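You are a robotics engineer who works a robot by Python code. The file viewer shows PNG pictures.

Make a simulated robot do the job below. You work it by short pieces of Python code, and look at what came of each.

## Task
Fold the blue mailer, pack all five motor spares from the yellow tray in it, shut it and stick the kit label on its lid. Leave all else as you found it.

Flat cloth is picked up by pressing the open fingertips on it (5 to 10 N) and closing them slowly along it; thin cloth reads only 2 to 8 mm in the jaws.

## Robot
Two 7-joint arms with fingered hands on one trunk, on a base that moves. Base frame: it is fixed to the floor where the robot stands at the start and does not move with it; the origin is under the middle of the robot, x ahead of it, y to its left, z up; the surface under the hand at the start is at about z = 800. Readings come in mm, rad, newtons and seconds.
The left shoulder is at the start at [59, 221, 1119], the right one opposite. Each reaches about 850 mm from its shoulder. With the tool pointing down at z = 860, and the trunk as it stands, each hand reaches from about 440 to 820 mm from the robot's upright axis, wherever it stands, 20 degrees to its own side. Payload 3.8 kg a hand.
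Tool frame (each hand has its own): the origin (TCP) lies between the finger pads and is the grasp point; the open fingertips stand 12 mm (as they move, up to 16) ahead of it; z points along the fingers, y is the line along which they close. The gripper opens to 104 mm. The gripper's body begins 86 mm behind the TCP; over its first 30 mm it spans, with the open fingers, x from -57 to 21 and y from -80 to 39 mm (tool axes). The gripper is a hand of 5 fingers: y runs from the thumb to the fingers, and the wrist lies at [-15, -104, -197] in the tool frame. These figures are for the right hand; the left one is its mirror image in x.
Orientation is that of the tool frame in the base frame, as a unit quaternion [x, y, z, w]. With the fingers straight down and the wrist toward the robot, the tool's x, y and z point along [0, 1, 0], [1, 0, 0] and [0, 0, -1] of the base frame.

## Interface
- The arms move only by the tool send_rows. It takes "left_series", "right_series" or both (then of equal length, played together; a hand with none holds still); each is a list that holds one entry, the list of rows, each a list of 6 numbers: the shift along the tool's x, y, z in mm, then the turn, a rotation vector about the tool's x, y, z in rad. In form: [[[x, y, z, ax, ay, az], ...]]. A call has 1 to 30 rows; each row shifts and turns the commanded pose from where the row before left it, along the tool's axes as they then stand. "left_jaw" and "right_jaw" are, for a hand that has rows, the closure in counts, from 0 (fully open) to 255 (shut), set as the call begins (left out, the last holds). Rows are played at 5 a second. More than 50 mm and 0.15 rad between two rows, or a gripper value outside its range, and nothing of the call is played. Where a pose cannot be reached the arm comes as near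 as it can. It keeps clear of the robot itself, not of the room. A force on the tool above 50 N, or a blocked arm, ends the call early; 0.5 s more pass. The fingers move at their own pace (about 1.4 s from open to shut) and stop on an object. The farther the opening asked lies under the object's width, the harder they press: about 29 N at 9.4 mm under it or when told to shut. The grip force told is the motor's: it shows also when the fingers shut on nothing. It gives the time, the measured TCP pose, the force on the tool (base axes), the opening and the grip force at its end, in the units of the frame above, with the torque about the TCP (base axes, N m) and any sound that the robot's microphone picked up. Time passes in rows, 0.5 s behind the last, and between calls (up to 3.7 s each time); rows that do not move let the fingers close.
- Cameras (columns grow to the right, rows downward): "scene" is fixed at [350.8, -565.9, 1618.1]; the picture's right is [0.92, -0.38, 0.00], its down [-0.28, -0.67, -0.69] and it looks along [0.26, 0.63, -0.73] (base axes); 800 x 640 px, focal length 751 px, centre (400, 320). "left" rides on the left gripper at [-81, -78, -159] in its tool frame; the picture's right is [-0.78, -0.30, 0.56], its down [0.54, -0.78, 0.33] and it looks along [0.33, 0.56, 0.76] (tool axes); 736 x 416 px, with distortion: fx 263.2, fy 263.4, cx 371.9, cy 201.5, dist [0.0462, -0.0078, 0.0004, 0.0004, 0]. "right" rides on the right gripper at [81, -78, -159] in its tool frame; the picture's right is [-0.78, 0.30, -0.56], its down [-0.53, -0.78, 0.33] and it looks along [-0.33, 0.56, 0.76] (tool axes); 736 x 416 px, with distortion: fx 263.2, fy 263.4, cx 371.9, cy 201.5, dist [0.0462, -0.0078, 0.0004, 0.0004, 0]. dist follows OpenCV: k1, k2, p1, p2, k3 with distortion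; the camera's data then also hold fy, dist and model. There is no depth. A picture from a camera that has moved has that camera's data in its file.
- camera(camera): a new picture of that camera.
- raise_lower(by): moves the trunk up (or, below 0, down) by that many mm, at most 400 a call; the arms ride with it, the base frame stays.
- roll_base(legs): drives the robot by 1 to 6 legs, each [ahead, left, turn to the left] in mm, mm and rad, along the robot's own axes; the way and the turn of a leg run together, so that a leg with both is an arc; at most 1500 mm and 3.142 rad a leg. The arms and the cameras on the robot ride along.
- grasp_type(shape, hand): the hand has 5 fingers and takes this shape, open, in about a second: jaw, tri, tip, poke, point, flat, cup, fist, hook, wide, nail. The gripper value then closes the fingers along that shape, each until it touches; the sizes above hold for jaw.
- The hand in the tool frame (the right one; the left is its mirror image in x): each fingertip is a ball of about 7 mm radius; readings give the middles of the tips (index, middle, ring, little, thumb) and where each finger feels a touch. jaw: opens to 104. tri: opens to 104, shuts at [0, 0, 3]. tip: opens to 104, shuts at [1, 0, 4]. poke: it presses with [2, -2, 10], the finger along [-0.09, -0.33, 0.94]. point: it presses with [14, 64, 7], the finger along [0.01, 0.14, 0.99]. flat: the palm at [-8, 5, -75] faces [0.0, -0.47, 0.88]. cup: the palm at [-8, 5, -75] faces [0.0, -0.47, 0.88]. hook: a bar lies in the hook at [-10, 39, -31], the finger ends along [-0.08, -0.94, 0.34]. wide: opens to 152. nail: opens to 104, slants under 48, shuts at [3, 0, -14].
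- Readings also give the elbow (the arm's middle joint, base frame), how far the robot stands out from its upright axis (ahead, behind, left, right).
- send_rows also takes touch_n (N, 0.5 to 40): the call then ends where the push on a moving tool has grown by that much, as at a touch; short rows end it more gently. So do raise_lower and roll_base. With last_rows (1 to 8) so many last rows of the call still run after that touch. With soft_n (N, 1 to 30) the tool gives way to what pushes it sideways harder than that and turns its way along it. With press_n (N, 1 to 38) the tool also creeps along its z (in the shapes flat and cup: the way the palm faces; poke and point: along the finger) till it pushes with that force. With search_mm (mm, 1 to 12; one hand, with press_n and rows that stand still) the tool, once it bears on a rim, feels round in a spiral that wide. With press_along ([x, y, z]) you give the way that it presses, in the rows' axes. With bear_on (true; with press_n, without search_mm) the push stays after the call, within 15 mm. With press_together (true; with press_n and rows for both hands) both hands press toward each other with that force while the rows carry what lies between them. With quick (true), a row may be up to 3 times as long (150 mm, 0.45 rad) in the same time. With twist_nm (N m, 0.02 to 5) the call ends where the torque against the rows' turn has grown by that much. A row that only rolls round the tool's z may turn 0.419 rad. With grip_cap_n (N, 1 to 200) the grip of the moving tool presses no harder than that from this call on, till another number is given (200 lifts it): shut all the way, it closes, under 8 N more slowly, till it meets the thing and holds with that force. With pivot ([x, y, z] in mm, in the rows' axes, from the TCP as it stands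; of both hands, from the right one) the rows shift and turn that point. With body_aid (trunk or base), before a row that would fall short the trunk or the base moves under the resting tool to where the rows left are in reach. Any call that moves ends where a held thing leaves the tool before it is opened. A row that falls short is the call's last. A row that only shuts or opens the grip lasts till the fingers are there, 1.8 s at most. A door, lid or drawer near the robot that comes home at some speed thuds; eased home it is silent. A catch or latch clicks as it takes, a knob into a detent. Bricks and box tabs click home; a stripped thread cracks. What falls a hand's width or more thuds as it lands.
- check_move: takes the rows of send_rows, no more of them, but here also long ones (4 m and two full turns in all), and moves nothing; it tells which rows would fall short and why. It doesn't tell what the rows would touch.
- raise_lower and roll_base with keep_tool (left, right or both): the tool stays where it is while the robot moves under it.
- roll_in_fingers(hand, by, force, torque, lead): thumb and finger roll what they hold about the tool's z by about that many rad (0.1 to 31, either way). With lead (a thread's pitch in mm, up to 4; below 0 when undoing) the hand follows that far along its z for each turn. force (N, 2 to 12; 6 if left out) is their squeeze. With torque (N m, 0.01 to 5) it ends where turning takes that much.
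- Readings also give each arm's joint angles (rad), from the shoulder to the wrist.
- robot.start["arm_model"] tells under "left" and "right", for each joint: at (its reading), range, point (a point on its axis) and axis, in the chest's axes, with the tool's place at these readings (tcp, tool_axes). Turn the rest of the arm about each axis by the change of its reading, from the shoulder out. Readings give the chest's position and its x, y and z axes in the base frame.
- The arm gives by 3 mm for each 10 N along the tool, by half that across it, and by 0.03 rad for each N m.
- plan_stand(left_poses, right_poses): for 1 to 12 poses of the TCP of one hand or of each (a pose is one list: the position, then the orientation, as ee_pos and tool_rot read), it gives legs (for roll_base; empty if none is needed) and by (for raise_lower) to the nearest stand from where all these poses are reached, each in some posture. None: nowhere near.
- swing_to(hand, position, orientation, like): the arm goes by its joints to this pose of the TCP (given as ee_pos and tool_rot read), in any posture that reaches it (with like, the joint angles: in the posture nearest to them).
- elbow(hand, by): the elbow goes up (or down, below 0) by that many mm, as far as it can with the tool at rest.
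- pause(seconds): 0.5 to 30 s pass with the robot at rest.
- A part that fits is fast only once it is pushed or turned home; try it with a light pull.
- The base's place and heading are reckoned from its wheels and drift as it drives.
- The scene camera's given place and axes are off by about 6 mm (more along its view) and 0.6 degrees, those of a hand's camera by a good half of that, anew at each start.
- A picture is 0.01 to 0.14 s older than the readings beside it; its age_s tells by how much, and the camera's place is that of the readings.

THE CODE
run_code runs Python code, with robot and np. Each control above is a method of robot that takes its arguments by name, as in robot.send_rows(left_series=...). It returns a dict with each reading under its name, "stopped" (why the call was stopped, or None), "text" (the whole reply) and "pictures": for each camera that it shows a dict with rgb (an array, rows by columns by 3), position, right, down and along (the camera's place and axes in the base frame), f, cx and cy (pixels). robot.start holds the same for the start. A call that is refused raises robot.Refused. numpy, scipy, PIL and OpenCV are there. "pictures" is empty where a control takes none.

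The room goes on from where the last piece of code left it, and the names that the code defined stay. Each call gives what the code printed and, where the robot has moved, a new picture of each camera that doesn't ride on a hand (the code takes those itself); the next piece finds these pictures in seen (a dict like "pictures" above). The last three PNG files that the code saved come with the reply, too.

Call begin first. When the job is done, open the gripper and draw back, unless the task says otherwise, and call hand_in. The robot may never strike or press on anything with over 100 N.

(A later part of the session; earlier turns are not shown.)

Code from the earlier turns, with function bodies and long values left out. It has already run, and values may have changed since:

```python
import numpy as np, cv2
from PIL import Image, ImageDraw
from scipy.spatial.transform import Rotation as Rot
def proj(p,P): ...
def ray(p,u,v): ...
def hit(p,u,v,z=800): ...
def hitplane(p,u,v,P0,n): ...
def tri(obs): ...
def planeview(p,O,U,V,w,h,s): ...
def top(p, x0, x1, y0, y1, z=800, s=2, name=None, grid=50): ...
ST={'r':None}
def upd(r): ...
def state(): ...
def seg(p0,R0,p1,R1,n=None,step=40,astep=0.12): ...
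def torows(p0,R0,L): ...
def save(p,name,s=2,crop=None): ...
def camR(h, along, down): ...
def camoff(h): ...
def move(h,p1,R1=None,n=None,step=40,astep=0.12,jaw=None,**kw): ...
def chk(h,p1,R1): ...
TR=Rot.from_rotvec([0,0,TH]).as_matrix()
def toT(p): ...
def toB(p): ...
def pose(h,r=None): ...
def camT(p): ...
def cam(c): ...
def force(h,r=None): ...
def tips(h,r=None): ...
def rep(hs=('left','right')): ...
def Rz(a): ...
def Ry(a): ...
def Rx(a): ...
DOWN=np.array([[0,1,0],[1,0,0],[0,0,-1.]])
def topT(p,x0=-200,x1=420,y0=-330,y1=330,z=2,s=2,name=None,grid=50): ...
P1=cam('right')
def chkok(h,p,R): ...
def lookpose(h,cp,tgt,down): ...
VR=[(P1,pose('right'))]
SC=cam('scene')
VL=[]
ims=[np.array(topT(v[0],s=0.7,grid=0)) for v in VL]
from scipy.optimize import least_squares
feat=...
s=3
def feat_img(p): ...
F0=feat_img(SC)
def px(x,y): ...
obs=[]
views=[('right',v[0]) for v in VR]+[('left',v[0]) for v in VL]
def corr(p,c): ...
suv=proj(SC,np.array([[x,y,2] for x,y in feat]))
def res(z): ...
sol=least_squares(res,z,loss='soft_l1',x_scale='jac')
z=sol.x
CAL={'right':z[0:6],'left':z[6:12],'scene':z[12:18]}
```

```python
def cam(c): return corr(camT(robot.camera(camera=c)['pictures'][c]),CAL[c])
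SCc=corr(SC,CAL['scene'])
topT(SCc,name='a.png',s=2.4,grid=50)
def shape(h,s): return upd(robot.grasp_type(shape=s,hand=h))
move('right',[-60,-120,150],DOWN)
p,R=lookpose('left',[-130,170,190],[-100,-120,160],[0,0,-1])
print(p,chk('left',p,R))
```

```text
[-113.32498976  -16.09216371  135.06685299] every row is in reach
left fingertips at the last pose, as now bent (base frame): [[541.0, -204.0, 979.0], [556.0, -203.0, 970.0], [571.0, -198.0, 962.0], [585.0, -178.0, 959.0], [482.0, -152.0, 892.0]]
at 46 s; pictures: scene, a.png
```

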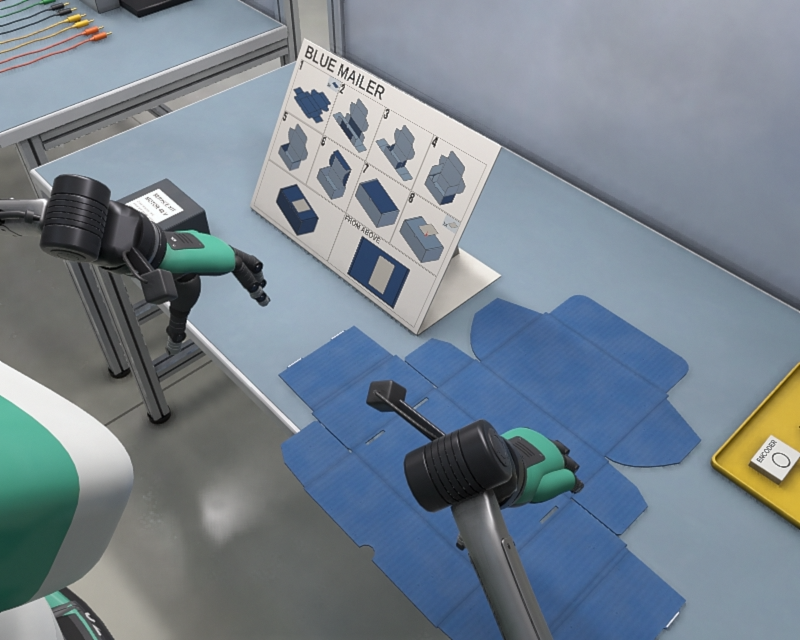

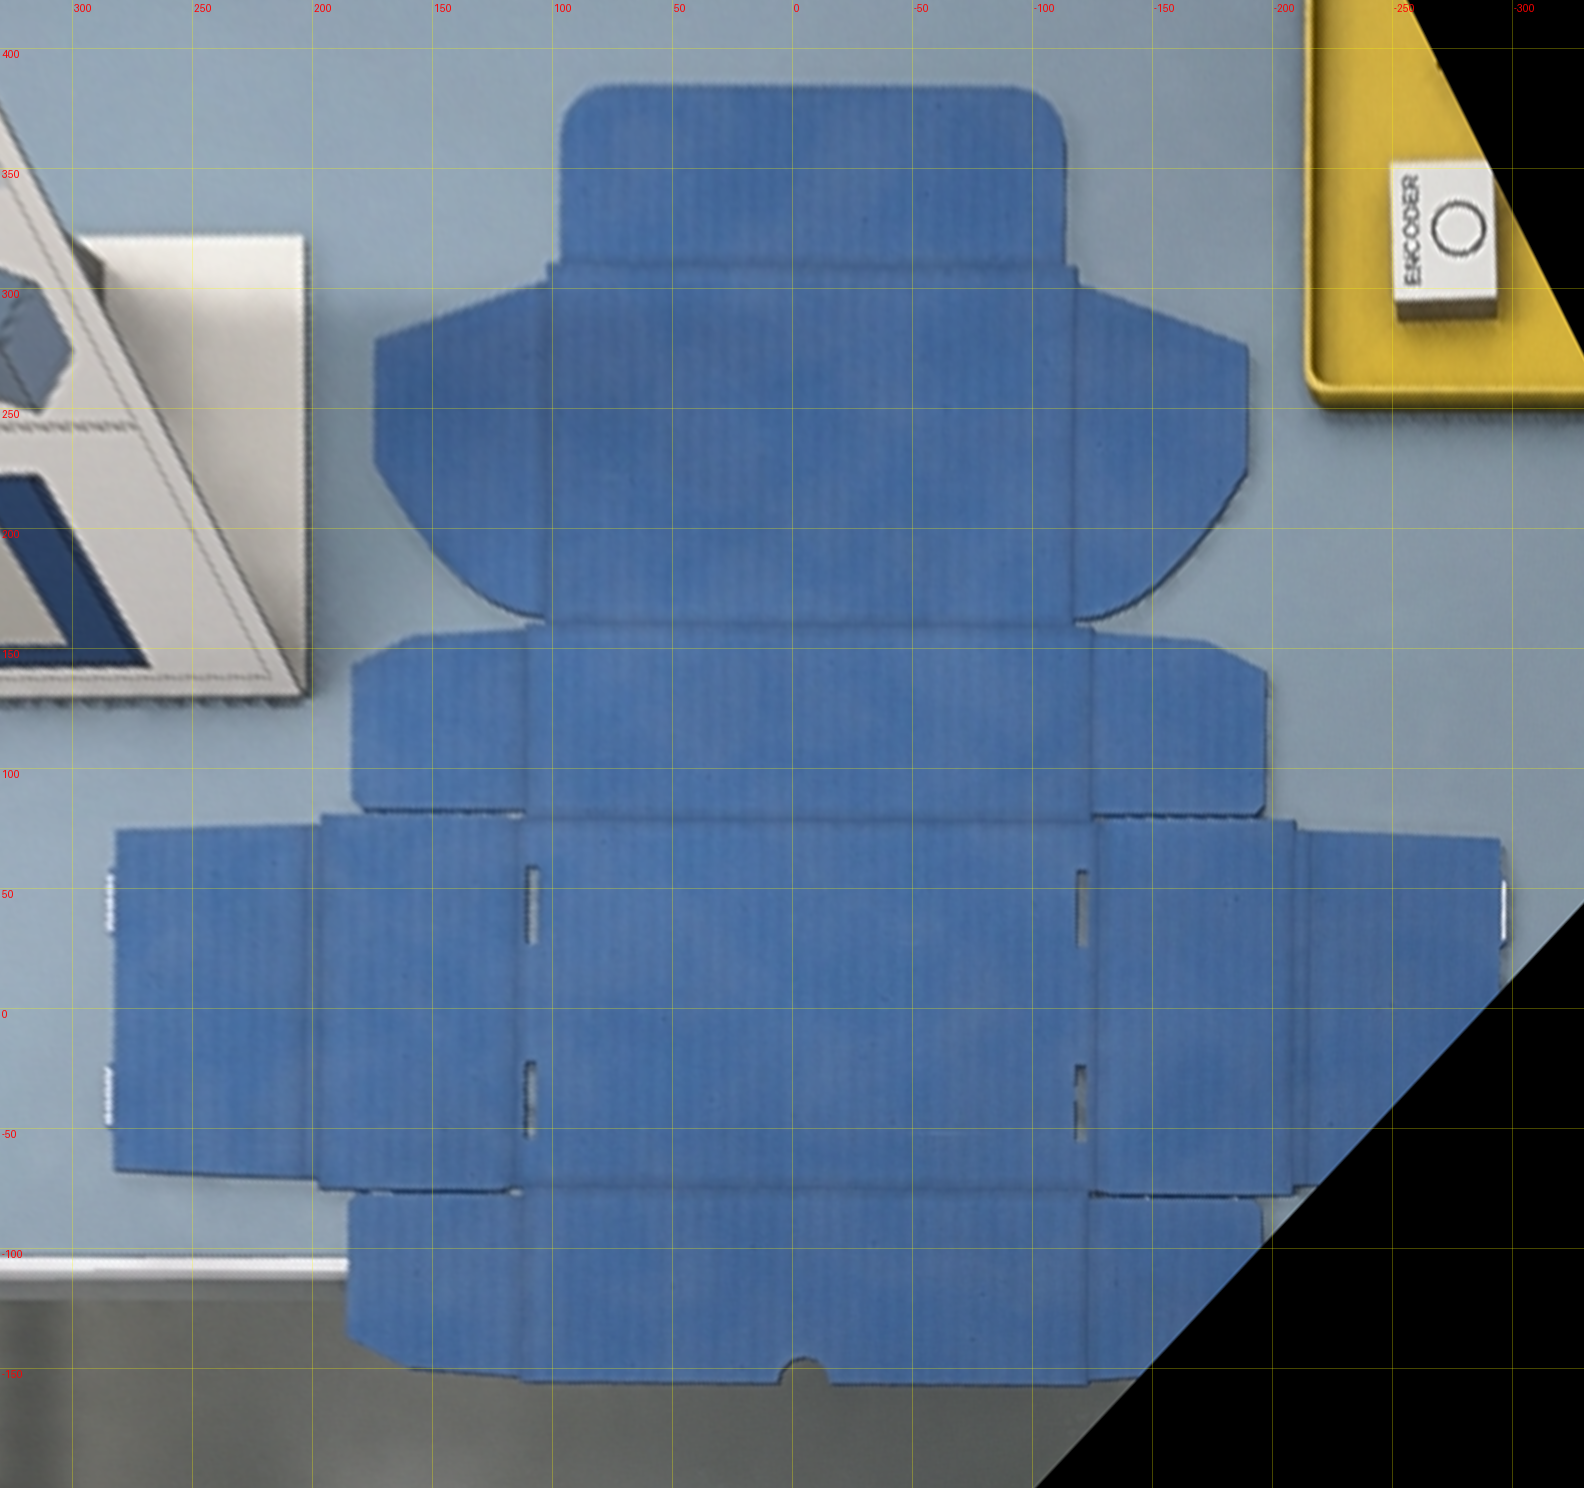

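```python
move('right',[-60,-200,130],DOWN)
p,R=lookpose('left',[-130,90,150],[-130,-200,130],[0,0,-1])
print(p,chk('left',p,R))
move('left',p,R)
ims=[]
def sideview(P,h,s=2.0):
    p,R=pose(h)
    a=planeview(P,p+R@np.array([0,-140,-200.]),R[:,1],R[:,2],270,230,s)
    im=Image.fromarray(a);d=ImageDraw.Draw(im,'RGBA')
    for y in range(-100,130,50): d.line([((y+140)*s,0),((y+140)*s,im.height)],fill=(255,255,0,90))
    for z_ in range(-200,30,50): d.line([(0,(z_+200)*s),(im.width,(z_+200)*s)],fill=(255,255,0,90))
    return im,d
for sh,j in [('jaw',0),('jaw',255),('point',0),('poke',0),('flat',0),('hook',0),('nail',0),('nail',150),('nail',255),('tip',255),('wide',0),('fist',0)]:
    if ST['r']['right_shape']!=sh: shape('right',sh)
    if j: upd(robot.send_rows(right_series=[[[0]*6]*3],right_jaw=j))
    P=cam('left');im,d=sideview(P,'right',1.7);d.text((5,5),sh+str(j),fill=(255,0,0));ims.append(np.array(im))
    print(sh,j,ST['r']['right_width'],ST['r']['right_fingertips'])
Image.fromarray(np.vstack([np.hstack(ims[i:i+4]) for i in range(0,len(ims),4)])).save('a.png')
save(P,'b.png')
```

```text
[-132.56222983  -98.56412858  101.38925644] left hand would fall short: row 9, 10, 11, 12, 13, 14 (row 9: joint 1, 5 at its end (1 is at the shoulder); short by 10.0 mm and 0.052 rad; another posture of the arm reaches the last pose; with body_aid the robot looks for a place from which the rows are in reach)
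left fingertips at the last pose, as now bent (base frame): [[548.0, -290.0, 947.0], [562.0, -292.0, 938.0], [578.0, -288.0, 931.0], [594.0, -270.0, 927.0], [496.0, -236.0, 857.0]]
jaw 0 103.7 [[6.3, 58.1, 2.7], [-10.5, 59.1, 4.1], [-27.0, 59.3, 0.1], [-42.9, 57.1, -18.6], [-0.9, -59.1, 1.7]]
jaw 255 0.0 [[6.6, 4.5, 4.0], [-10.7, 0.4, 3.4], [-26.1, 2.8, 0.2], [-43.7, 4.5, -11.8], [-0.5, -0.2, 0.8]]
point 0 0.0 [[14.5, 64.2, 0.3], [-9.1, -8.3, -52.1], [-24.8, -10.4, -59.1], [-36.8, -10.8, -61.0], [18.7, 33.7, -27.6]]
poke 0 0.0 [[2.0, 2.4, 4.1], [-8.8, -3.4, -45.3], [-24.8, -6.8, -51.4], [-38.3, -9.3, -56.9], [11.4, 0.3, -39.2]]
flat 0 0.0 [[11.2, 95.9, -22.7], [-10.8, 100.3, -12.5], [-32.0, 91.9, -18.3], [-54.7, 66.9, -29.3], [44.1, 54.7, -45.8]]
hook 0 40.0 [[8.3, 36.0, -13.4], [-10.7, 41.0, -8.0], [-29.5, 35.7, -12.7], [-48.2, 26.0, -29.3], [46.7, 50.3, -42.7]]
nail 0 99.6 [[0.7, 59.3, 2.3], [-9.3, -2.6, -45.3], [-25.4, -7.0, -51.3], [-38.1, -8.6, -56.1], [7.5, -53.5, 4.5]]
nail 150 43.3 [[0.9, 29.0, -14.3], [-9.2, -3.6, -47.1], [-25.0, -6.7, -54.9], [-35.7, -7.9, -61.8], [1.2, -29.5, -15.1]]
nail 255 0.0 [[3.5, 2.8, -14.4], [-8.6, -3.3, -50.0], [-24.7, -7.1, -57.5], [-36.5, -7.8, -64.3], [3.6, -7.0, -15.3]]
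tip 255 0.0 [[2.8, 1.3, 2.6], [-8.3, -3.9, -51.1], [-24.6, -7.2, -59.5], [-36.3, -7.8, -66.0], [-5.4, -4.1, 1.8]]
wide 0 142.6 [[3.4, 80.0, -13.6], [-11.1, 78.0, -11.0], [-28.6, 74.0, -12.0], [-45.0, 64.9, -25.8], [-3.2, -77.3, -9.2]]
fist 0 0.0 [[7.7, -4.2, -52.7], [-10.0, -6.2, -55.2], [-24.7, -10.0, -58.0], [-38.4, -10.2, -60.3], [31.1, 32.2, -20.7]]
at 75 s; pictures: scene, a.png, b.png
```

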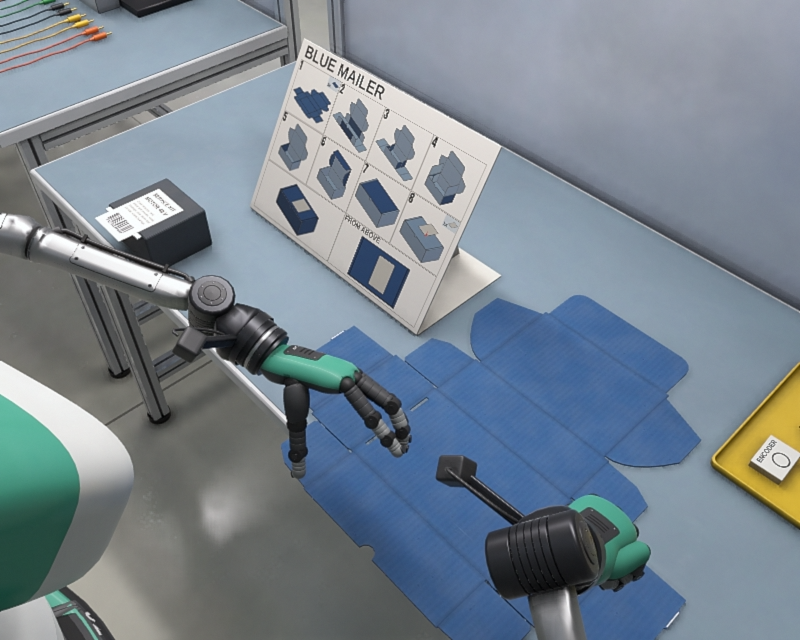

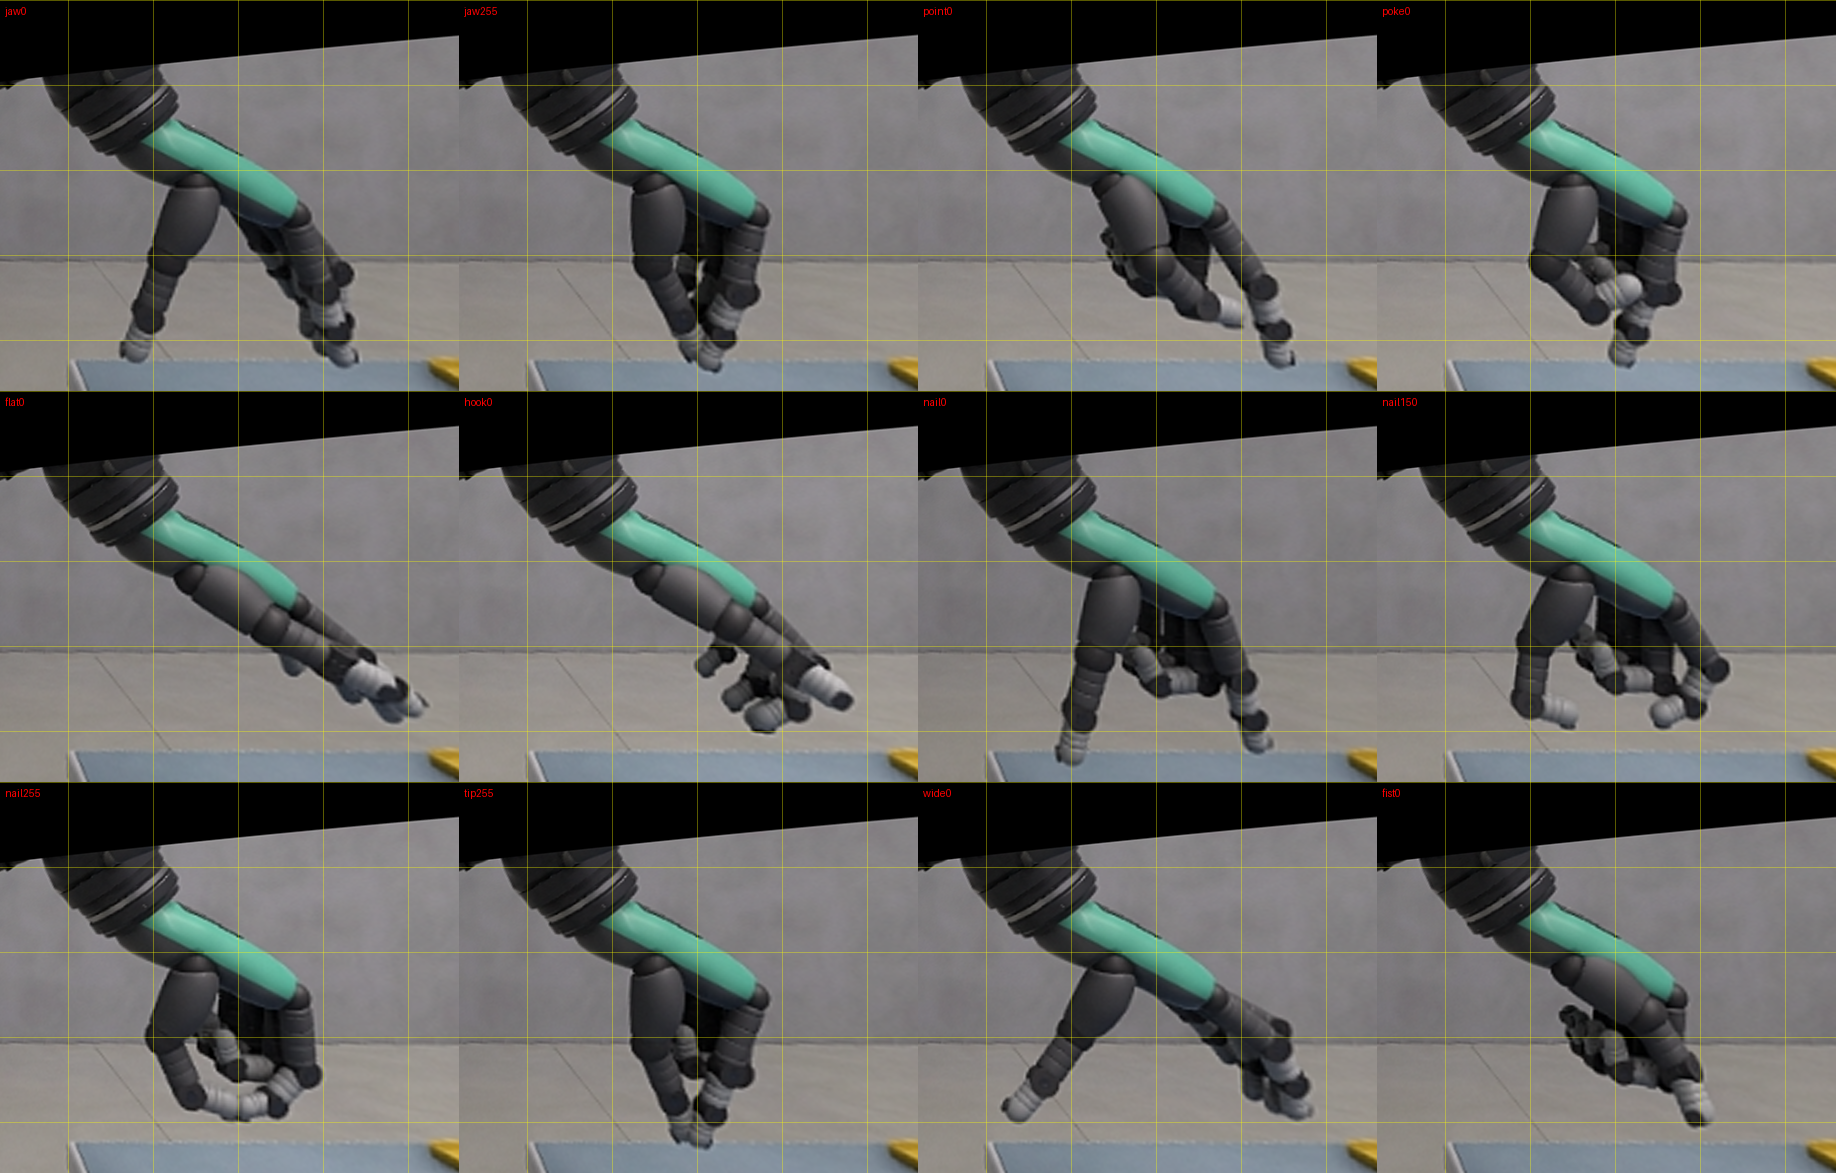

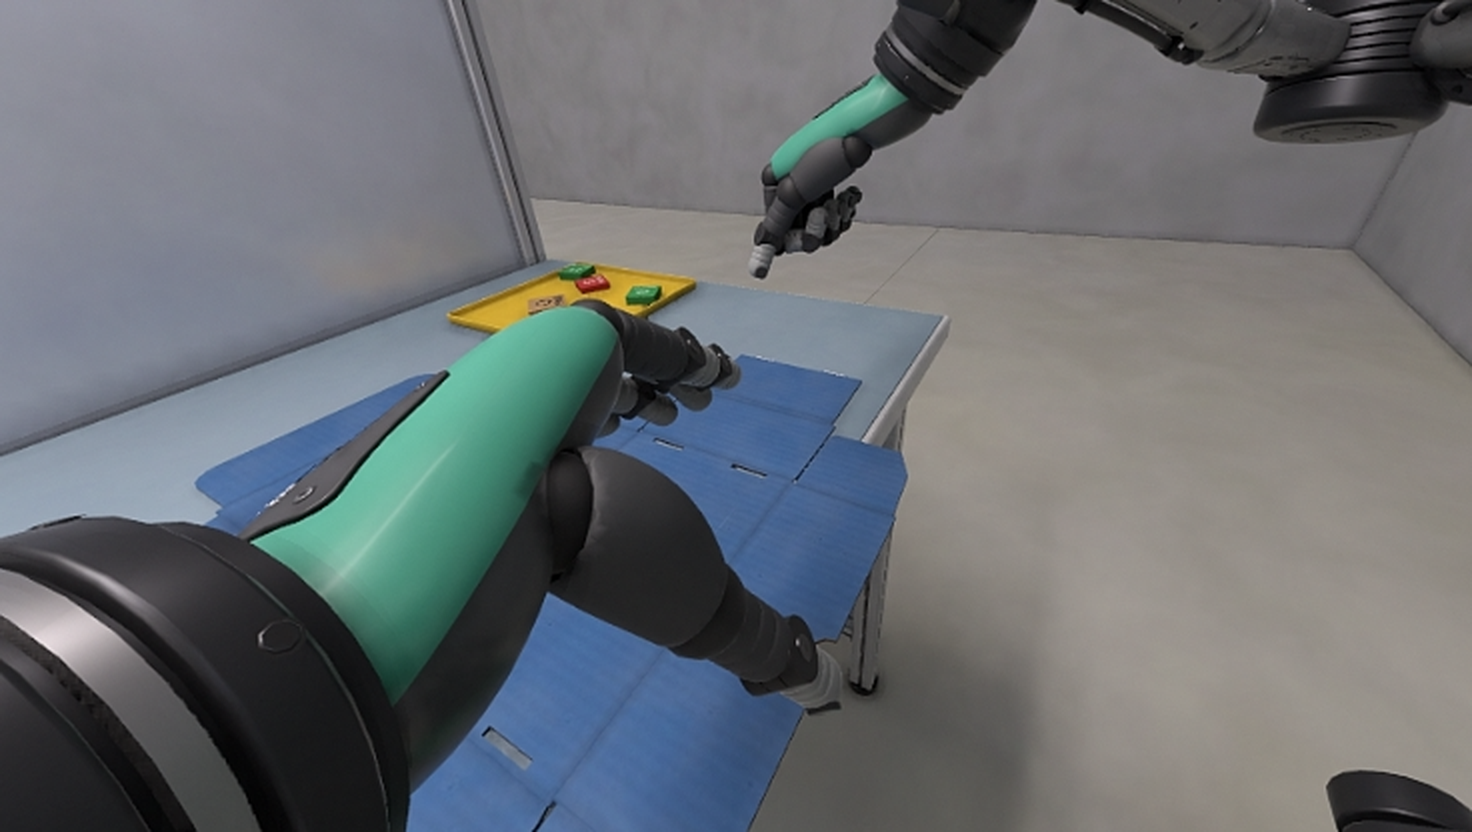

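```python
lib4 = r'''
AM=robot.start['arm_model']
def rv(a,t):
    K=np.array([[0,-a[2],a[1]],[a[2],0,-a[0]],[-a[1],a[0],0]]);return np.eye(3)+np.sin(t)*K+(1-np.cos(t))*K@K
def chest():
    r=ST['r'];return toT(r['chest position']),TR.T@np.array(r['chest axes']).T
def fk(h,q,ch=None,full=False):
    m=AM[h];cp,cR=ch or chest();R=cR.copy();t=cp.copy();pts=[];axs=[]
    for i in range(7):
        a=np.array(m['axis'][i]);a=a/np.linalg.norm(a);c=np.array(m['point'][i])
        pts.append(R@c+t);axs.append(R@a)
        Ri=rv(a,q[i]-m['at'][i]);t=t+R@(c-Ri@c);R=R@Ri
    p=R@np.array(m['tcp'])+t;Rt=R@np.array(m['tool_axes']).T
    return (p,Rt,np.array(pts),np.array(axs)) if full else (p,Rt)
def ik(h,p,R,q0=None,ch=None,w=0.02):
    rg=np.array(AM[h]['range']);mid=rg.mean(1);half=(rg[:,1]-rg[:,0])/2
    q0=np.array(ST['r'][h+'_joint angles'] if q0 is None else q0,float);ch=ch or chest()
    def f(q):
        pp,RR=fk(h,q,ch);return np.r_[(pp-p)/100,Rot.from_matrix(R.T@RR).as_rotvec(),w*((q-mid)/half)**3]
    s=least_squares(f,np.clip(q0,rg[:,0]+0.02,rg[:,1]-0.02),bounds=(rg[:,0]+0.01,rg[:,1]-0.01),max_nfev=60)
    e=f(s.x);mg=np.minimum(s.x-rg[:,0],rg[:,1]-s.x)
    return s.x,np.linalg.norm(e[:3])*100+np.linalg.norm(e[3:6])*200,mg.min()
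def ikall(h,p,R,n=8):
    rg=np.array(AM[h]['range']);out=[];rs=np.random.RandomState(0)
    for i in range(n):
        q,e,m=ik(h,p,R,None if i==0 else rg.mean(1)+(rs.rand(7)-.5)*(rg[:,1]-rg[:,0])*0.7)
        if e<3 and not any(np.abs(q-o[0]).max()<0.3 for o in out): out.append((q,m,fk(h,q,full=True)[2][3]))
    for q,m,el in out: print('  q',q.round(2),'margin',round(m,2),'elbow',el.round())
    return out
def pathposes(h,way,step=40,astep=0.12,start=None):
    p0,R0_=start or pose(h);L=[]
    for w in way:
        p1=np.array(w[0],float);R1=R0_ if len(w)<2 or w[1] is None else w[1]
        L+=seg(p0,R0_,p1,R1,w[2] if len(w)>2 else None,step,astep);p0,R0_=p1,R1
    return L
def chkway(h,way,start=None):
    p0,R0_=pose(h);rows=torows(p0,R0_,pathposes(h,way,step=45,astep=0.14))
    if len(rows)>30:
        rows=torows(p0,R0_,pathposes(h,way,step=400,astep=1.0))[:30]
    t=robot.check_move(**{h+'_series':[rows]})['text']
    return t.startswith('every row'),t.split('\n')[0]
CMD={}
def go(h,way,step=40,astep=0.12,jaw=None,check=True,cont=False,**kw):
    if check:
        ok,t=chkway(h,way)
        if not ok: raise RuntimeError(t)
    st=CMD[h] if cont and h in CMD else pose(h)
    L=pathposes(h,way,step,astep,st);rows=torows(*st,L)
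    for i in range(0,len(rows),30):
        a={h+'_series':[rows[i:i+30]]}
        if jaw is not None: a[h+'_jaw']=jaw
        r=upd(robot.send_rows(**a,**kw))
        if r['stopped']: print('STOP',h,r['stopped']);CMD.pop(h,None);return r
    CMD[h]=L[-1]
    return r
def move(h,p1,R1=None,n=None,**kw): return go(h,[(p1,R1,n)],**kw)
def swing(h,p,R,like=None):
    a=dict(hand=h,position=[float(v) for v in toB(p)],orientation=[float(v) for v in Rot.from_matrix(TR@R).as_quat()])
    if like is not None: a['like']=[float(v) for v in like]
    r=upd(robot.swing_to(**a));CMD.pop(h,None)
    if r['stopped']: print('STOP',r['stopped'])
    return r
def jawset(h,j,n=1,**kw): return upd(robot.send_rows(**{h+'_series':[[[0]*6]*n],h+'_jaw':j},**kw))
def at(pt,R,tp): return (np.array(pt,float)-R@np.array(tp,float),R)
def mir(h,v): return np.array(v,float)*([1,1,1] if h=='right' else [-1,1,1])
'''
open('lib4.py','w').write(lib4); exec(lib4)
state();rep()
for h in ('left','right'):
    print(fk(h,ST['r'][h+'_joint angles'])[0].round(1),pose(h)[0].round(1))
print(chest())
print('left hold');ikall('left',np.array([10,0,10.]),Rz(-90)@DOWN)
print('left hold 60');ikall('left',np.array([10,0,10.]),Rz(-60)@DOWN)
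FT=np.array([-10.8,100.3,-12.5])
print('right flat');ikall('right',*at([-135,-60,-15],Ry(-32)@DOWN,FT))
print('right flat');ikall('right',*at([-135,-60,-15],Rz(30)@Ry(-32)@DOWN,FT));
```

```text
left p [-138.6   37.5  140.6] F [0.  0.4 0. ] w 103.7 g 0.2 q [-1.18  1.98  1.06  2.13  2.83 -0.33 -0.8 ] elb [-362.  477.  335.]
   tips [[-103.4, -3.2, 163.1], [-91.3, 2.7, 153.8], [-78.3, 11.3, 147.7], [-65.8, 32.9, 151.3], [-179.3, 73.3, 116.1]]
right p [ -59.4 -200.9  130.3] F [-0.5 -0.2 -0.2] w 0.0 g 0.2 q [ 1.11  1.06 -0.86  2.19 -2.27  1.48 -2.2 ] elb [-363. -464.  242.]
   tips [[-64.2, -194.6, 187.6], [-66.5, -210.1, 187.9], [-69.9, -224.8, 193.0], [-69.7, -238.5, 198.4], [-38.0, -178.9, 149.4]]
[-139.2   36.8  141.3] [-138.6   37.5  140.6]
[ -59.2 -202.   129.6] [ -59.4 -200.9  130.3]
(array([-5.40953229e+02, -4.51108077e-01,  3.26500000e+02]), array([[ 9.85184144e-01,  2.72615216e-03,  1.71500394e-01],
       [-2.62535724e-03,  1.00002462e+00, -5.14563500e-04],
       [-1.71500000e-01,  0.00000000e+00,  9.85200000e-01]]))
left hold
  q [ 1.48  0.41 -1.48  1.17 -1.26  1.04  2.16] margin 0.81 elbow [-230.  308.  250.]
  q [ 1.29  0.36 -1.16  1.17  1.6  -1.2  -0.95] margin 0.76 elbow [-241.  298.  208.]
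left hold 60
  q [ 0.97  0.33 -0.79  1.47 -2.17  1.24  2.81] margin 0.19 elbow [-284.  295.  137.]
  q [ 1.22  0.49 -1.17  1.47  1.22 -1.01 -0.21] margin 0.89 elbow [-260.  332.  195.]
  q [ 1.02  0.37 -0.86  1.47  1.03 -1.19 -0.3 ] margin 0.77 elbow [-279.  305.  148.]
right flat
  q [-0.34  0.39 -0.78  2.18  1.92  0.9  -1.86] margin 0.33 elbow [-621. -312.   67.]
  q [-0.    0.6  -1.1   2.18 -1.08 -1.2   1.44] margin 0.33 elbow [-534. -366.   66.]
right flat
  q [-0.13  1.01 -0.77  2.27 -0.92 -0.49  1.48] margin 0.25 elbow [-535. -458.  149.]
  q [-0.36  0.83 -0.52  2.27 -0.73 -0.34  1.14] margin 0.25 elbow [-585. -428.  128.]
at 75 s; pictures: scene
```

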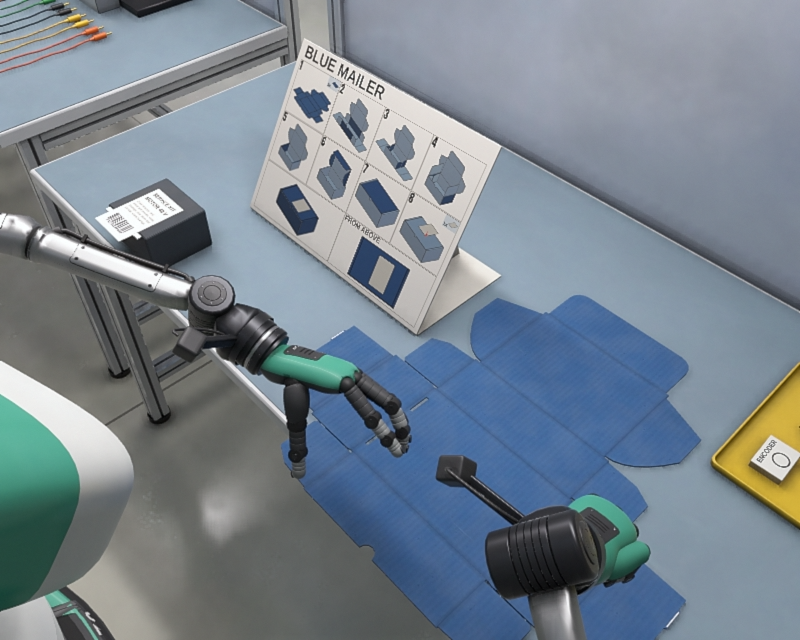

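```python
def simswing(h,q1):
    q0=np.array(ST['r'][h+'_joint angles'])
    print([fk(h,q0+(q1-q0)*t)[0].round().tolist() for t in np.linspace(0,1,7)])
move('right',[-140,-280,150],DOWN)
RL=Rz(-70)@DOWN
move('left',[-150,120,200],check=False);rep('left')
pt=np.array([-90,100,180.])
q,e,m=ik('left',pt,RL,[1.22,0.49,-1.17,1.47,1.22,-1.01,-0.21]);print(q.round(2),e,m);simswing('left',q)
```

```text
left p [-151.2  119.4  202.5] F [0.  0.9 0.8] w 103.7 g 0.1 q [-0.92  1.69  1.    2.16  2.68 -0.64 -0.6 ] elb [-440.  509.  331.]
   tips [[-115.9, 78.7, 225.0], [-103.9, 84.6, 215.7], [-90.8, 93.2, 209.6], [-78.3, 114.7, 213.2], [-191.8, 155.2, 178.0]]
[ 1.53  0.98 -1.15  1.97  1.71 -1.21 -0.27] 0.007209292293157404 0.5476814774129661
[[-150.0, 119.0, 202.0], [-139.0, 172.0, 196.0], [-133.0, 196.0, 189.0], [-125.0, 188.0, 180.0], [-116.0, 156.0, 175.0], [-106.0, 119.0, 175.0], [-90.0, 100.0, 180.0]]
at 78 s; pictures: scene
```

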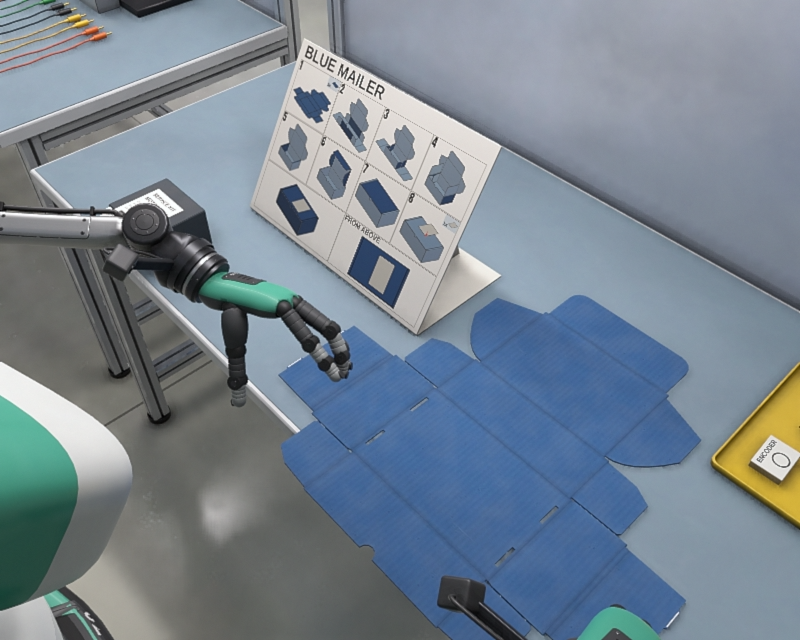

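```python
swing('left',pt,RL,q);rep('left')
RL=Rz(-85)@DOWN
move('left',[12,20,40],RL);rep('left')
move('left',[12,20,5],RL,step=3,touch_n=3);rep('left');print(ST['r']['text'])
```

```text
left p [-90.2 100.6 179.7] F [ 0.2 -0.5 -0.6] w 103.7 g 0.0 q [ 1.56  0.98 -1.18  1.96  1.73 -1.21 -0.26] elb [-316.  444.  297.]
   tips [[-75.3, 44.4, 176.1], [-59.6, 49.0, 175.7], [-43.9, 53.4, 179.6], [-30.3, 62.1, 198.9], [-110.2, 156.6, 177.5]]
left p [14.7 19.5 41.2] F [ 0.7  0.7 -0.1] w 103.7 g 0.0 q [ 1.41  0.48 -1.29  1.27  1.71 -1.13 -0.83] elb [-240.  328.  238.]
   tips [[14.7, -38.7, 38.0], [31.0, -38.3, 37.7], [47.3, -38.1, 41.7], [62.6, -33.0, 61.0], [10.0, 78.7, 38.5]]
STOP left stopped in row 11 (left hand): the force on the tool changed by as much as was asked; the commanded pose now lies on the row's line, as far along as the tool got
left p [10.6 19.2 13.6] F [-0.2  0.2  1.4] w 103.7 g 0.1 q [ 1.38  0.48 -1.31  1.26  1.71 -1.08 -0.87] elb [-243.  331.  228.]
   tips [[10.7, -39.1, 10.6], [27.1, -38.6, 10.3], [43.3, -38.3, 14.4], [58.5, -33.2, 33.7], [5.8, 78.3, 10.8]]
    stopped in row 11 (left hand): the force on the tool changed by as much as was asked; the commanded pose now lies on the row's line, as far along as the tool got {'left_touch': [None, [8.4, 61.9, 11.4], None, None, None]}
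clock: 86.5
left_ee_pos: [617.1, -101.3, 813.6]
left_tool_rot: [0.974, 0.225, 0.003, 0.003]
left_wrist_force: [-0.2, 0.1, 1.4]
left_torque: [-0.06, -0.03, 0.03]
left_width: 103.7
left_grasp_force: 0.1
left_shape: jaw
left_fingertips: [[-5.1, 58.0, 3.4], [11.2, 59.0, 3.8], [27.4, 60.2, -0.2], [43.1, 56.6, -19.5], [0.4, -59.4, 2.4]]
left_touch: [-, [8.4, 61.9, 11.4], -, -, -]
left_joint angles: [1.375, 0.475, -1.314, 1.257, 1.712, -1.08, -0.866]
left_elbow: [268.9, 99.5, 1028.0]
right_ee_pos: [583.5, -434.6, 946.8]
right_tool_rot: [0.568, 0.823, -0.002, -0.002]
right_wrist_force: [0.5, -0.5, 0.1]
right_torque: [0.0, -0.04, 0.02]
right_width: 0.0
right_grasp_force: 0.1
right_shape: fist
right_fingertips: [[6.7, -4.5, -57.8], [-9.5, -6.9, -57.6], [-24.2, -10.2, -62.6], [-37.9, -10.0, -67.9], [20.3, 17.9, -20.1]]
right_joint angles: [0.901, 1.651, -0.648, 2.442, -1.969, 1.155, -2.217]
right_elbow: [340.0, -778.4, 1138.8]
left joints allow a turn about the tool's z of: [0.873, -3.316]
trunk travel left (down, up): [-200.0, 256.0]
robot x, y, heading: [88.6, -321.3, 0.361]
stands out: [636.0, 335.0, 404.0, 583.0]
chest position: [109.1, -317.2, 1125.8]
chest axes: [[0.9213, 0.349, -0.1716], [-0.3543, 0.9352, 0.0001], [0.1605, 0.0607, 0.9852]]
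stopped in row 11 (left hand): the force on the tool changed by as much as was asked; the commanded pose now lies on the row's line, as far along as the tool got
at 87 s; pictures: scene
```

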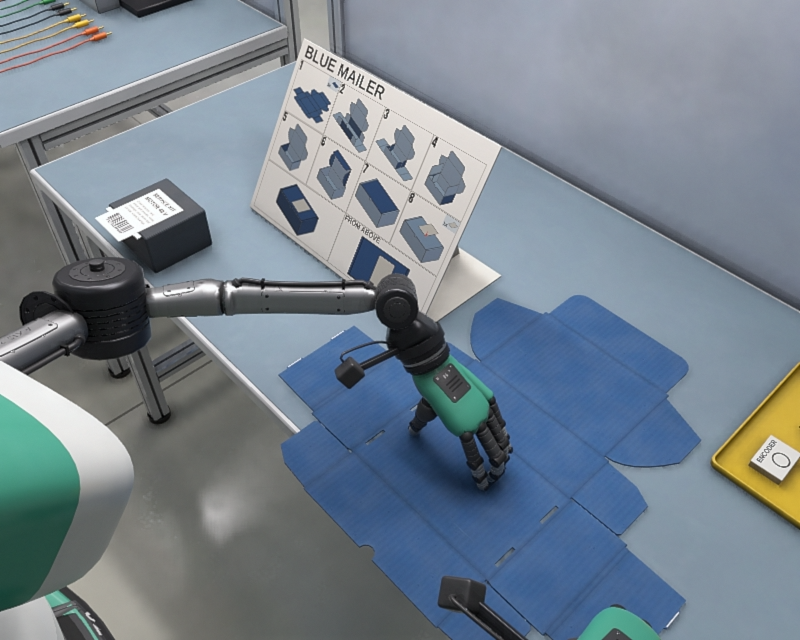

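```python
lib5 = r'''
BX={'x':1.7,'y':-5.8,'a':-0.2,'z':1.2}
ANG={k:0. for k in 'F B FL FR BL BR SL SR PL PR IL IR lid DL DR tuck'.split()}
def hinge(T,pt,axis,a):
    R=rv(np.array(axis,float),np.radians(a));M=np.eye(4);M[:3,:3]=R;M[:3,3]=pt;return T@M
def frames(A=None,B=None):
    A={**ANG,**(A or {})};B={**BX,**(B or {})}
    T=np.eye(4);T[:3,:3]=Rz(B['a']);T[:3,3]=[B['x'],B['y'],B['z']]
    Fm={'base':T}
    Fm['F']=hinge(T,[-76.7,0,0],[0,1,0],A['F']);Fm['B']=hinge(T,[76.7,0,0],[0,-1,0],A['B'])
    Fm['lid']=hinge(Fm['B'],[82,0,0],[0,-1,0],A['lid']);Fm['tuck']=hinge(Fm['lid'],[150,0,0],[0,-1,0],A['tuck'])
    for s_,m in(('L',1),('R',-1)):
        Fm['F'+s_]=hinge(Fm['F'],[0,118*m,0],[m,0,0],A['F'+s_]);Fm['B'+s_]=hinge(Fm['B'],[0,118*m,0],[m,0,0],A['B'+s_])
        Fm['D'+s_]=hinge(Fm['lid'],[0,110*m,0],[m,0,0],A['D'+s_])
        Fm['S'+s_]=hinge(T,[0,120.7*m,0],[m,0,0],A['S'+s_]);Fm['P'+s_]=hinge(Fm['S'+s_],[0,82*m,0],[m,0,0],A['P'+s_]);Fm['I'+s_]=hinge(Fm['P'+s_],[0,6*m,0],[m,0,0],A['I'+s_])
    return Fm
POLY={'base':[(-76.7,-120.7),(76.7,-120.7),(76.7,120.7),(-76.7,120.7)],'F':[(0,-118),(-81.5,-118),(-81.5,118),(0,118)],'B':[(0,-118),(82,-118),(82,118),(0,118)],
 'lid':[(0,-110),(150,-110),(150,110),(0,110)],'tuck':[(0,-105),(56,-105),(69,-100),(74.5,-87),(74.5,87),(69,100),(56,105),(0,105)]}
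for s_,m in(('L',1),('R',-1)):
    POLY['F'+s_]=[(-a,b*m) for a,b in[(3,0),(3,67),(8,72.5),(62,72.5),(75,48),(79,0)]]
    POLY['B'+s_]=[(a,b*m) for a,b in[(3,0),(3,67),(8,72.5),(62,72.5),(75,48),(79,0)]]
    POLY['D'+s_]=[(a,b*m) for a,b in[(1.5,0),(4,14),(15,32),(35,51),(64,72),(117,72),(142,0)]]
    POLY['S'+s_]=[(-78,0),(78,0),(78,82*m),(-78,82*m)];POLY['P'+s_]=[(-74,0),(74,0),(74,6*m),(-74,6*m)];POLY['I'+s_]=[(-74,0),(74,0),(71,80*m),(-71,80*m)]
def pp(k,a,b,c=0,A=None,B=None): return (frames(A,B)[k]@np.array([a,b,c,1.]))[:3]
def overlay(p,name=None,A=None,B=None,s=2,crop=None,keys=None):
    im=Image.fromarray(p['rgb']);o=np.zeros(2)
    if crop: im=im.crop(crop);o=np.array(crop[:2])
    im=im.resize((int(im.width*s),int(im.height*s)),Image.LANCZOS);d=ImageDraw.Draw(im,'RGBA')
    Fm=frames(A,B)
    for k,pl in POLY.items():
        if keys is not None and k not in keys: continue
        Q=np.array([Fm[k]@[a,b,0,1] for a,b in pl+pl[:1]])[:,:3]
        for i in range(len(Q)-1):
            uv=(proj(p,np.linspace(Q[i],Q[i+1],8))-o+0.5)*s
            if np.isfinite(uv).all(): d.line([tuple(x) for x in uv],fill=(255,255,0,150))
    if name: im.save(name)
    return im
def fitang(p,k,a,b,u,v,key=None,A=None):
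    key=key or k;ts=np.arange(-30,200,0.5)
    e=[np.linalg.norm(proj(p,pp(k,a,b,0,{**(A or {}),key:t}))[0]-[u,v]) for t in ts];i=np.nanargmin(e);return ts[i],round(e[i],1)
def hold(h,n=12,rows=4,**kw):
    return upd(robot.send_rows(**{h+'_series':[[[0]*6]*rows]},press_n=n,bear_on=True,**kw))
'''
open('lib5.py','w').write(lib5); exec(lib5)
hold('left',12,8);rep('left')
shape('right','flat')
RR0=Rz(15)@Ry(-32)@DOWN
p,R=at([-200,-90,60],RR0,FT)
q,e,m=ik('right',p,R);print(q.round(2),e,m)
print(chkway('right',[(p,R),at([-200,-70,-18],RR0,FT),at([-138,-70,-18],RR0,FT)]))
ikall('right',*at([-200,-70,-18],RR0,FT))
overlay(cam('scene'),'a.png',crop=(250,260,750,640),s=2.5)
```

```text
left p [10.3 19.6 13.9] F [-1.   1.7  9.6] w 103.7 g 0.1 q [ 1.36  0.48 -1.3   1.25  1.72 -1.07 -0.88] elb [-245.  331.  227.]
   tips [[10.2, -38.7, 11.8], [26.5, -38.3, 11.6], [42.7, -38.0, 15.8], [57.8, -32.7, 35.2], [5.7, 78.8, 10.1]]
    None {'left_touch': [None, [7.8, 62.0, 12.0], None, None, [-0.2, -60.4, 8.9]]}
[-0.94  0.59 -0.08  2.5  -2.85  0.01 -2.99] 75.29531584661224 0.010000000000000231
(False, 'right hand would fall short: row 1, 2, 3, 4, 5, 6, 7, 8, 9 (row 1: joint 4 at its end (1 is at the shoulder); short by 20.0 mm and 0.052 rad; another posture of the arm reaches the last pose; with body_aid the robot looks for a place from which the rows are in reach)')
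  q [-0.67  0.6  -0.56  2.32 -1.32 -0.54  1.41] margin 0.19 elbow [-674. -373.  135.]
  q [-0.14  0.95 -1.11  2.32 -1.2  -0.98  1.61] margin 0.19 elbow [-551. -443.  134.]
at 89 s; pictures: scene, a.png
```

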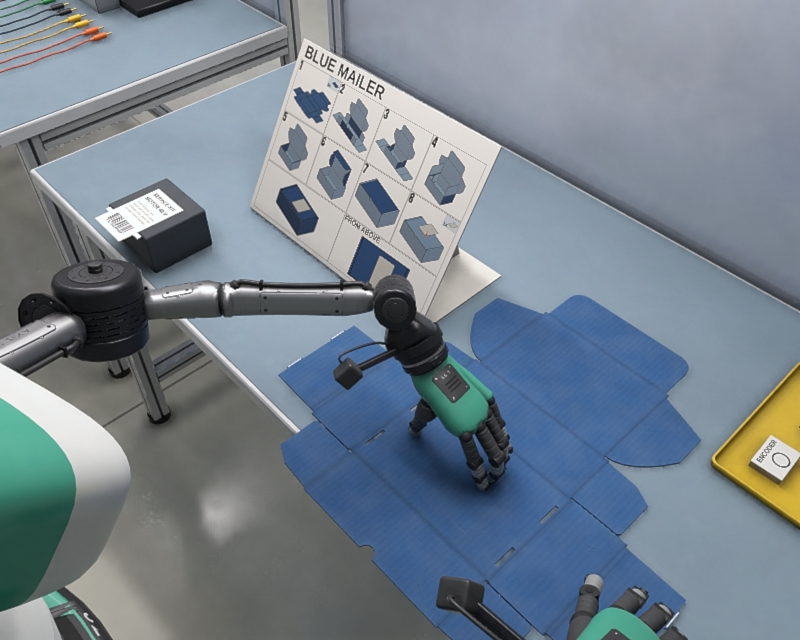

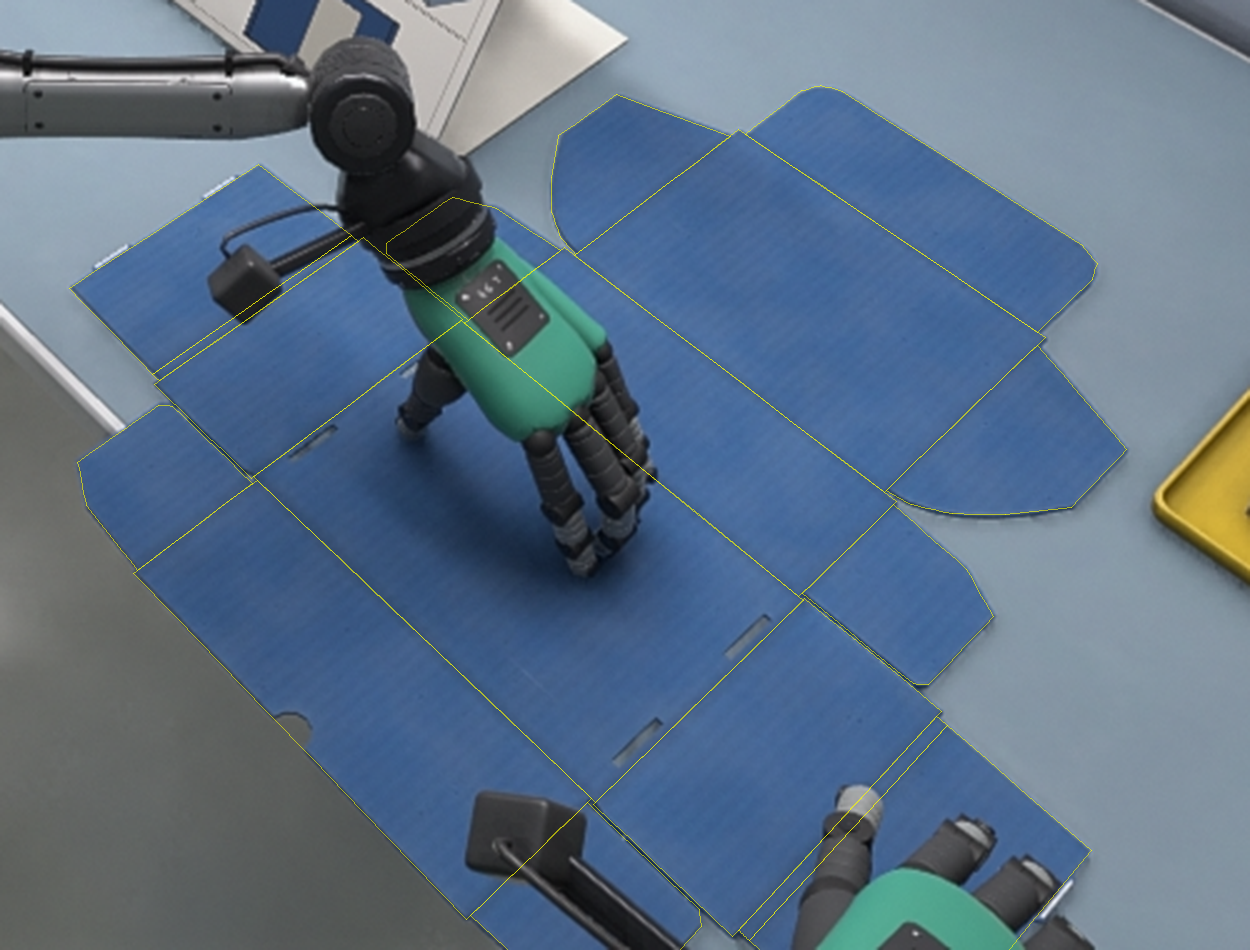

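```python
RR0=Rz(35)@Ry(-32)@DOWN
def simway(h,way,q0=None,start=None,verbose=True):
    q=np.array(ST['r'][h+'_joint angles']) if q0 is None else q0
    out=[]
    for p,R in pathposes(h,way,step=60,astep=0.25,start=start):
        q,e,m=ik(h,p,R,q);out.append((q,e,m))
        if verbose: print(p.round(),q.round(2),round(e,1),round(m,2),fk(h,q,full=True)[2][3].round())
    return out
way=[at([-60,-270,80],Rz(30)@Ry(-10)@DOWN,FT),at([-170,-200,40],Rz(45)@Ry(-20)@DOWN,FT),at([-195,-90,-20],RR0,FT),at([-148,-50,-20],RR0,FT)]
print(chkway('right',way));simway('right',way);
```

```text
(False, 'right hand would fall short: row 9, 10, 11, 12, 13 (row 9: joint 3, 7 at its end (1 is at the shoulder); short by 22.0 mm and 0.035 rad; another posture of the arm reaches the last pose; with body_aid the robot looks for a place from which the rows are in reach)')
[-143. -290.  116.] [ 0.46  1.98 -0.47  2.43 -1.97  0.61 -2.27] 0.1 0.08 [-510. -493.  428.]
[-146. -299.   83.] [ 0.33  2.09 -0.56  2.38 -2.09  0.26 -2.34] 0.1 0.13 [-501. -483.  453.]
[-149. -309.   50.] [ 0.19  2.09 -0.61  2.29 -2.25 -0.01 -2.39] 0.1 0.22 [-484. -483.  450.]
[-180. -291.   31.] [ 0.4   1.99 -0.88  2.34 -2.35 -0.05 -2.5 ] 0.1 0.17 [-510. -496.  421.]
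[-211. -274.   13.] [ 0.61  1.94 -1.18  2.37 -2.44 -0.12 -2.62] 0.2 0.14 [-529. -503.  398.]
[-241. -256.   -6.] [ 0.76  1.91 -1.45  2.38 -2.5  -0.21 -2.75] 0.2 0.13 [-542. -506.  380.]
[-249. -213.  -32.] [ 1.77  1.92 -2.51  2.41 -2.63 -0.04 -2.86] 0.5 0.06 [-588. -501.  294.]
[-257. -169.  -58.] [ 1.75  1.68 -2.56  2.31 -2.37 -0.18 -2.99] 54.0 0.01 [-522. -513.  295.]
[-265. -126.  -84.] [-0.73  0.86 -0.17  2.3  -2.85  0.   -2.99] 17.8 0.01 [-639. -438.  176.]
[-242. -106.  -84.] [-0.57  0.82 -0.27  2.27 -2.85  0.09 -2.99] 18.2 0.01 [-622. -429.  150.]
[-218.  -86.  -84.] [-0.42  0.78 -0.37  2.23 -2.85  0.17 -2.99] 18.8 0.01 [-602. -418.  126.]
at 89 s; pictures: scene
```

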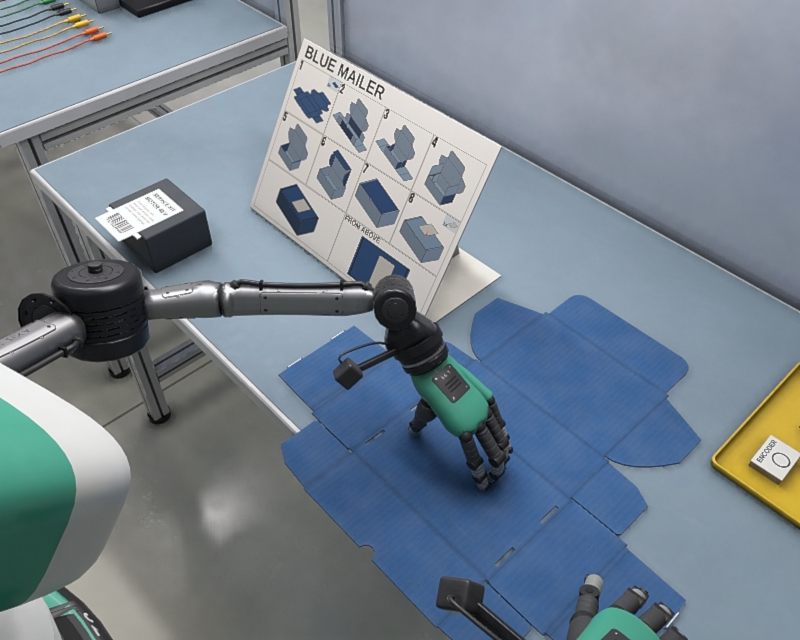

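```python
p1=np.array([-110,-330,200.]);R1=Rz(50)@DOWN
q,e,m=ik('right',p1,R1,[1.5,0.98,-1.18,1.96,-1.3,-1.2,0.5]);print(q.round(2),e,m)
ikall('right',p1,R1);
simswing('right',q)
print(ST['r']['right_joint angles'])
```

```text
[ 0.61  1.52 -0.18  1.94  1.92 -1.25 -0.49] 0.0125673685713306 0.5743509409253453
  q [ 0.22  2.07 -0.13  1.94 -0.64  0.85  2.3 ] margin 0.49 elbow [-484. -478.  459.]
  q [ 0.61  1.52 -0.18  1.94  1.92 -1.25 -0.49] margin 0.57 elbow [-470. -512.  313.]
[[-142.0, -279.0, 148.0], [-145.0, -152.0, 220.0], [-93.0, -139.0, 363.0], [-7.0, -249.0, 437.0], [39.0, -373.0, 374.0], [-0.0, -399.0, 249.0], [-110.0, -330.0, 200.0]]
[0.901, 1.649, -0.648, 2.442, -1.969, 1.155, -2.217]
at 89 s; pictures: none, as the robot has not moved
```

```python
move('right',[-100,-430,200],Rz(10)@DOWN);rep('right')
p1=np.array([-100,-430,200.]);R1=Rz(20)@Ry(-15)@DOWN
q,e,m=ik('right',p1,R1,[0.61,1.52,-0.18,1.94,1.5,-1.25,0]);print(q.round(2),e,m)
simswing('right',q)
try:
    swing('right',p1,R1,q)
except Exception as ex: print(ex)
rep()
print(chkway('right',way));simway('right',way);
```

```text
Traceback (most recent call last):
  File "code19", line 2, in <module>
    move('right',[-100,-430,200],Rz(10)@DOWN);rep('right')
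    ~~~~^^^^^^^^^^^^^^^^^^^^^^^^^^^^^^^^^^^^^
RuntimeError: right hand would fall short: row 4 (row 4: joint 7 at its end (1 is at the shoulder); short by 10.0 mm and 0.017 rad; another posture of the arm reaches the last pose; with body_aid the robot looks for a place from which the rows are in reach)
at 89 s; pictures: scene
```

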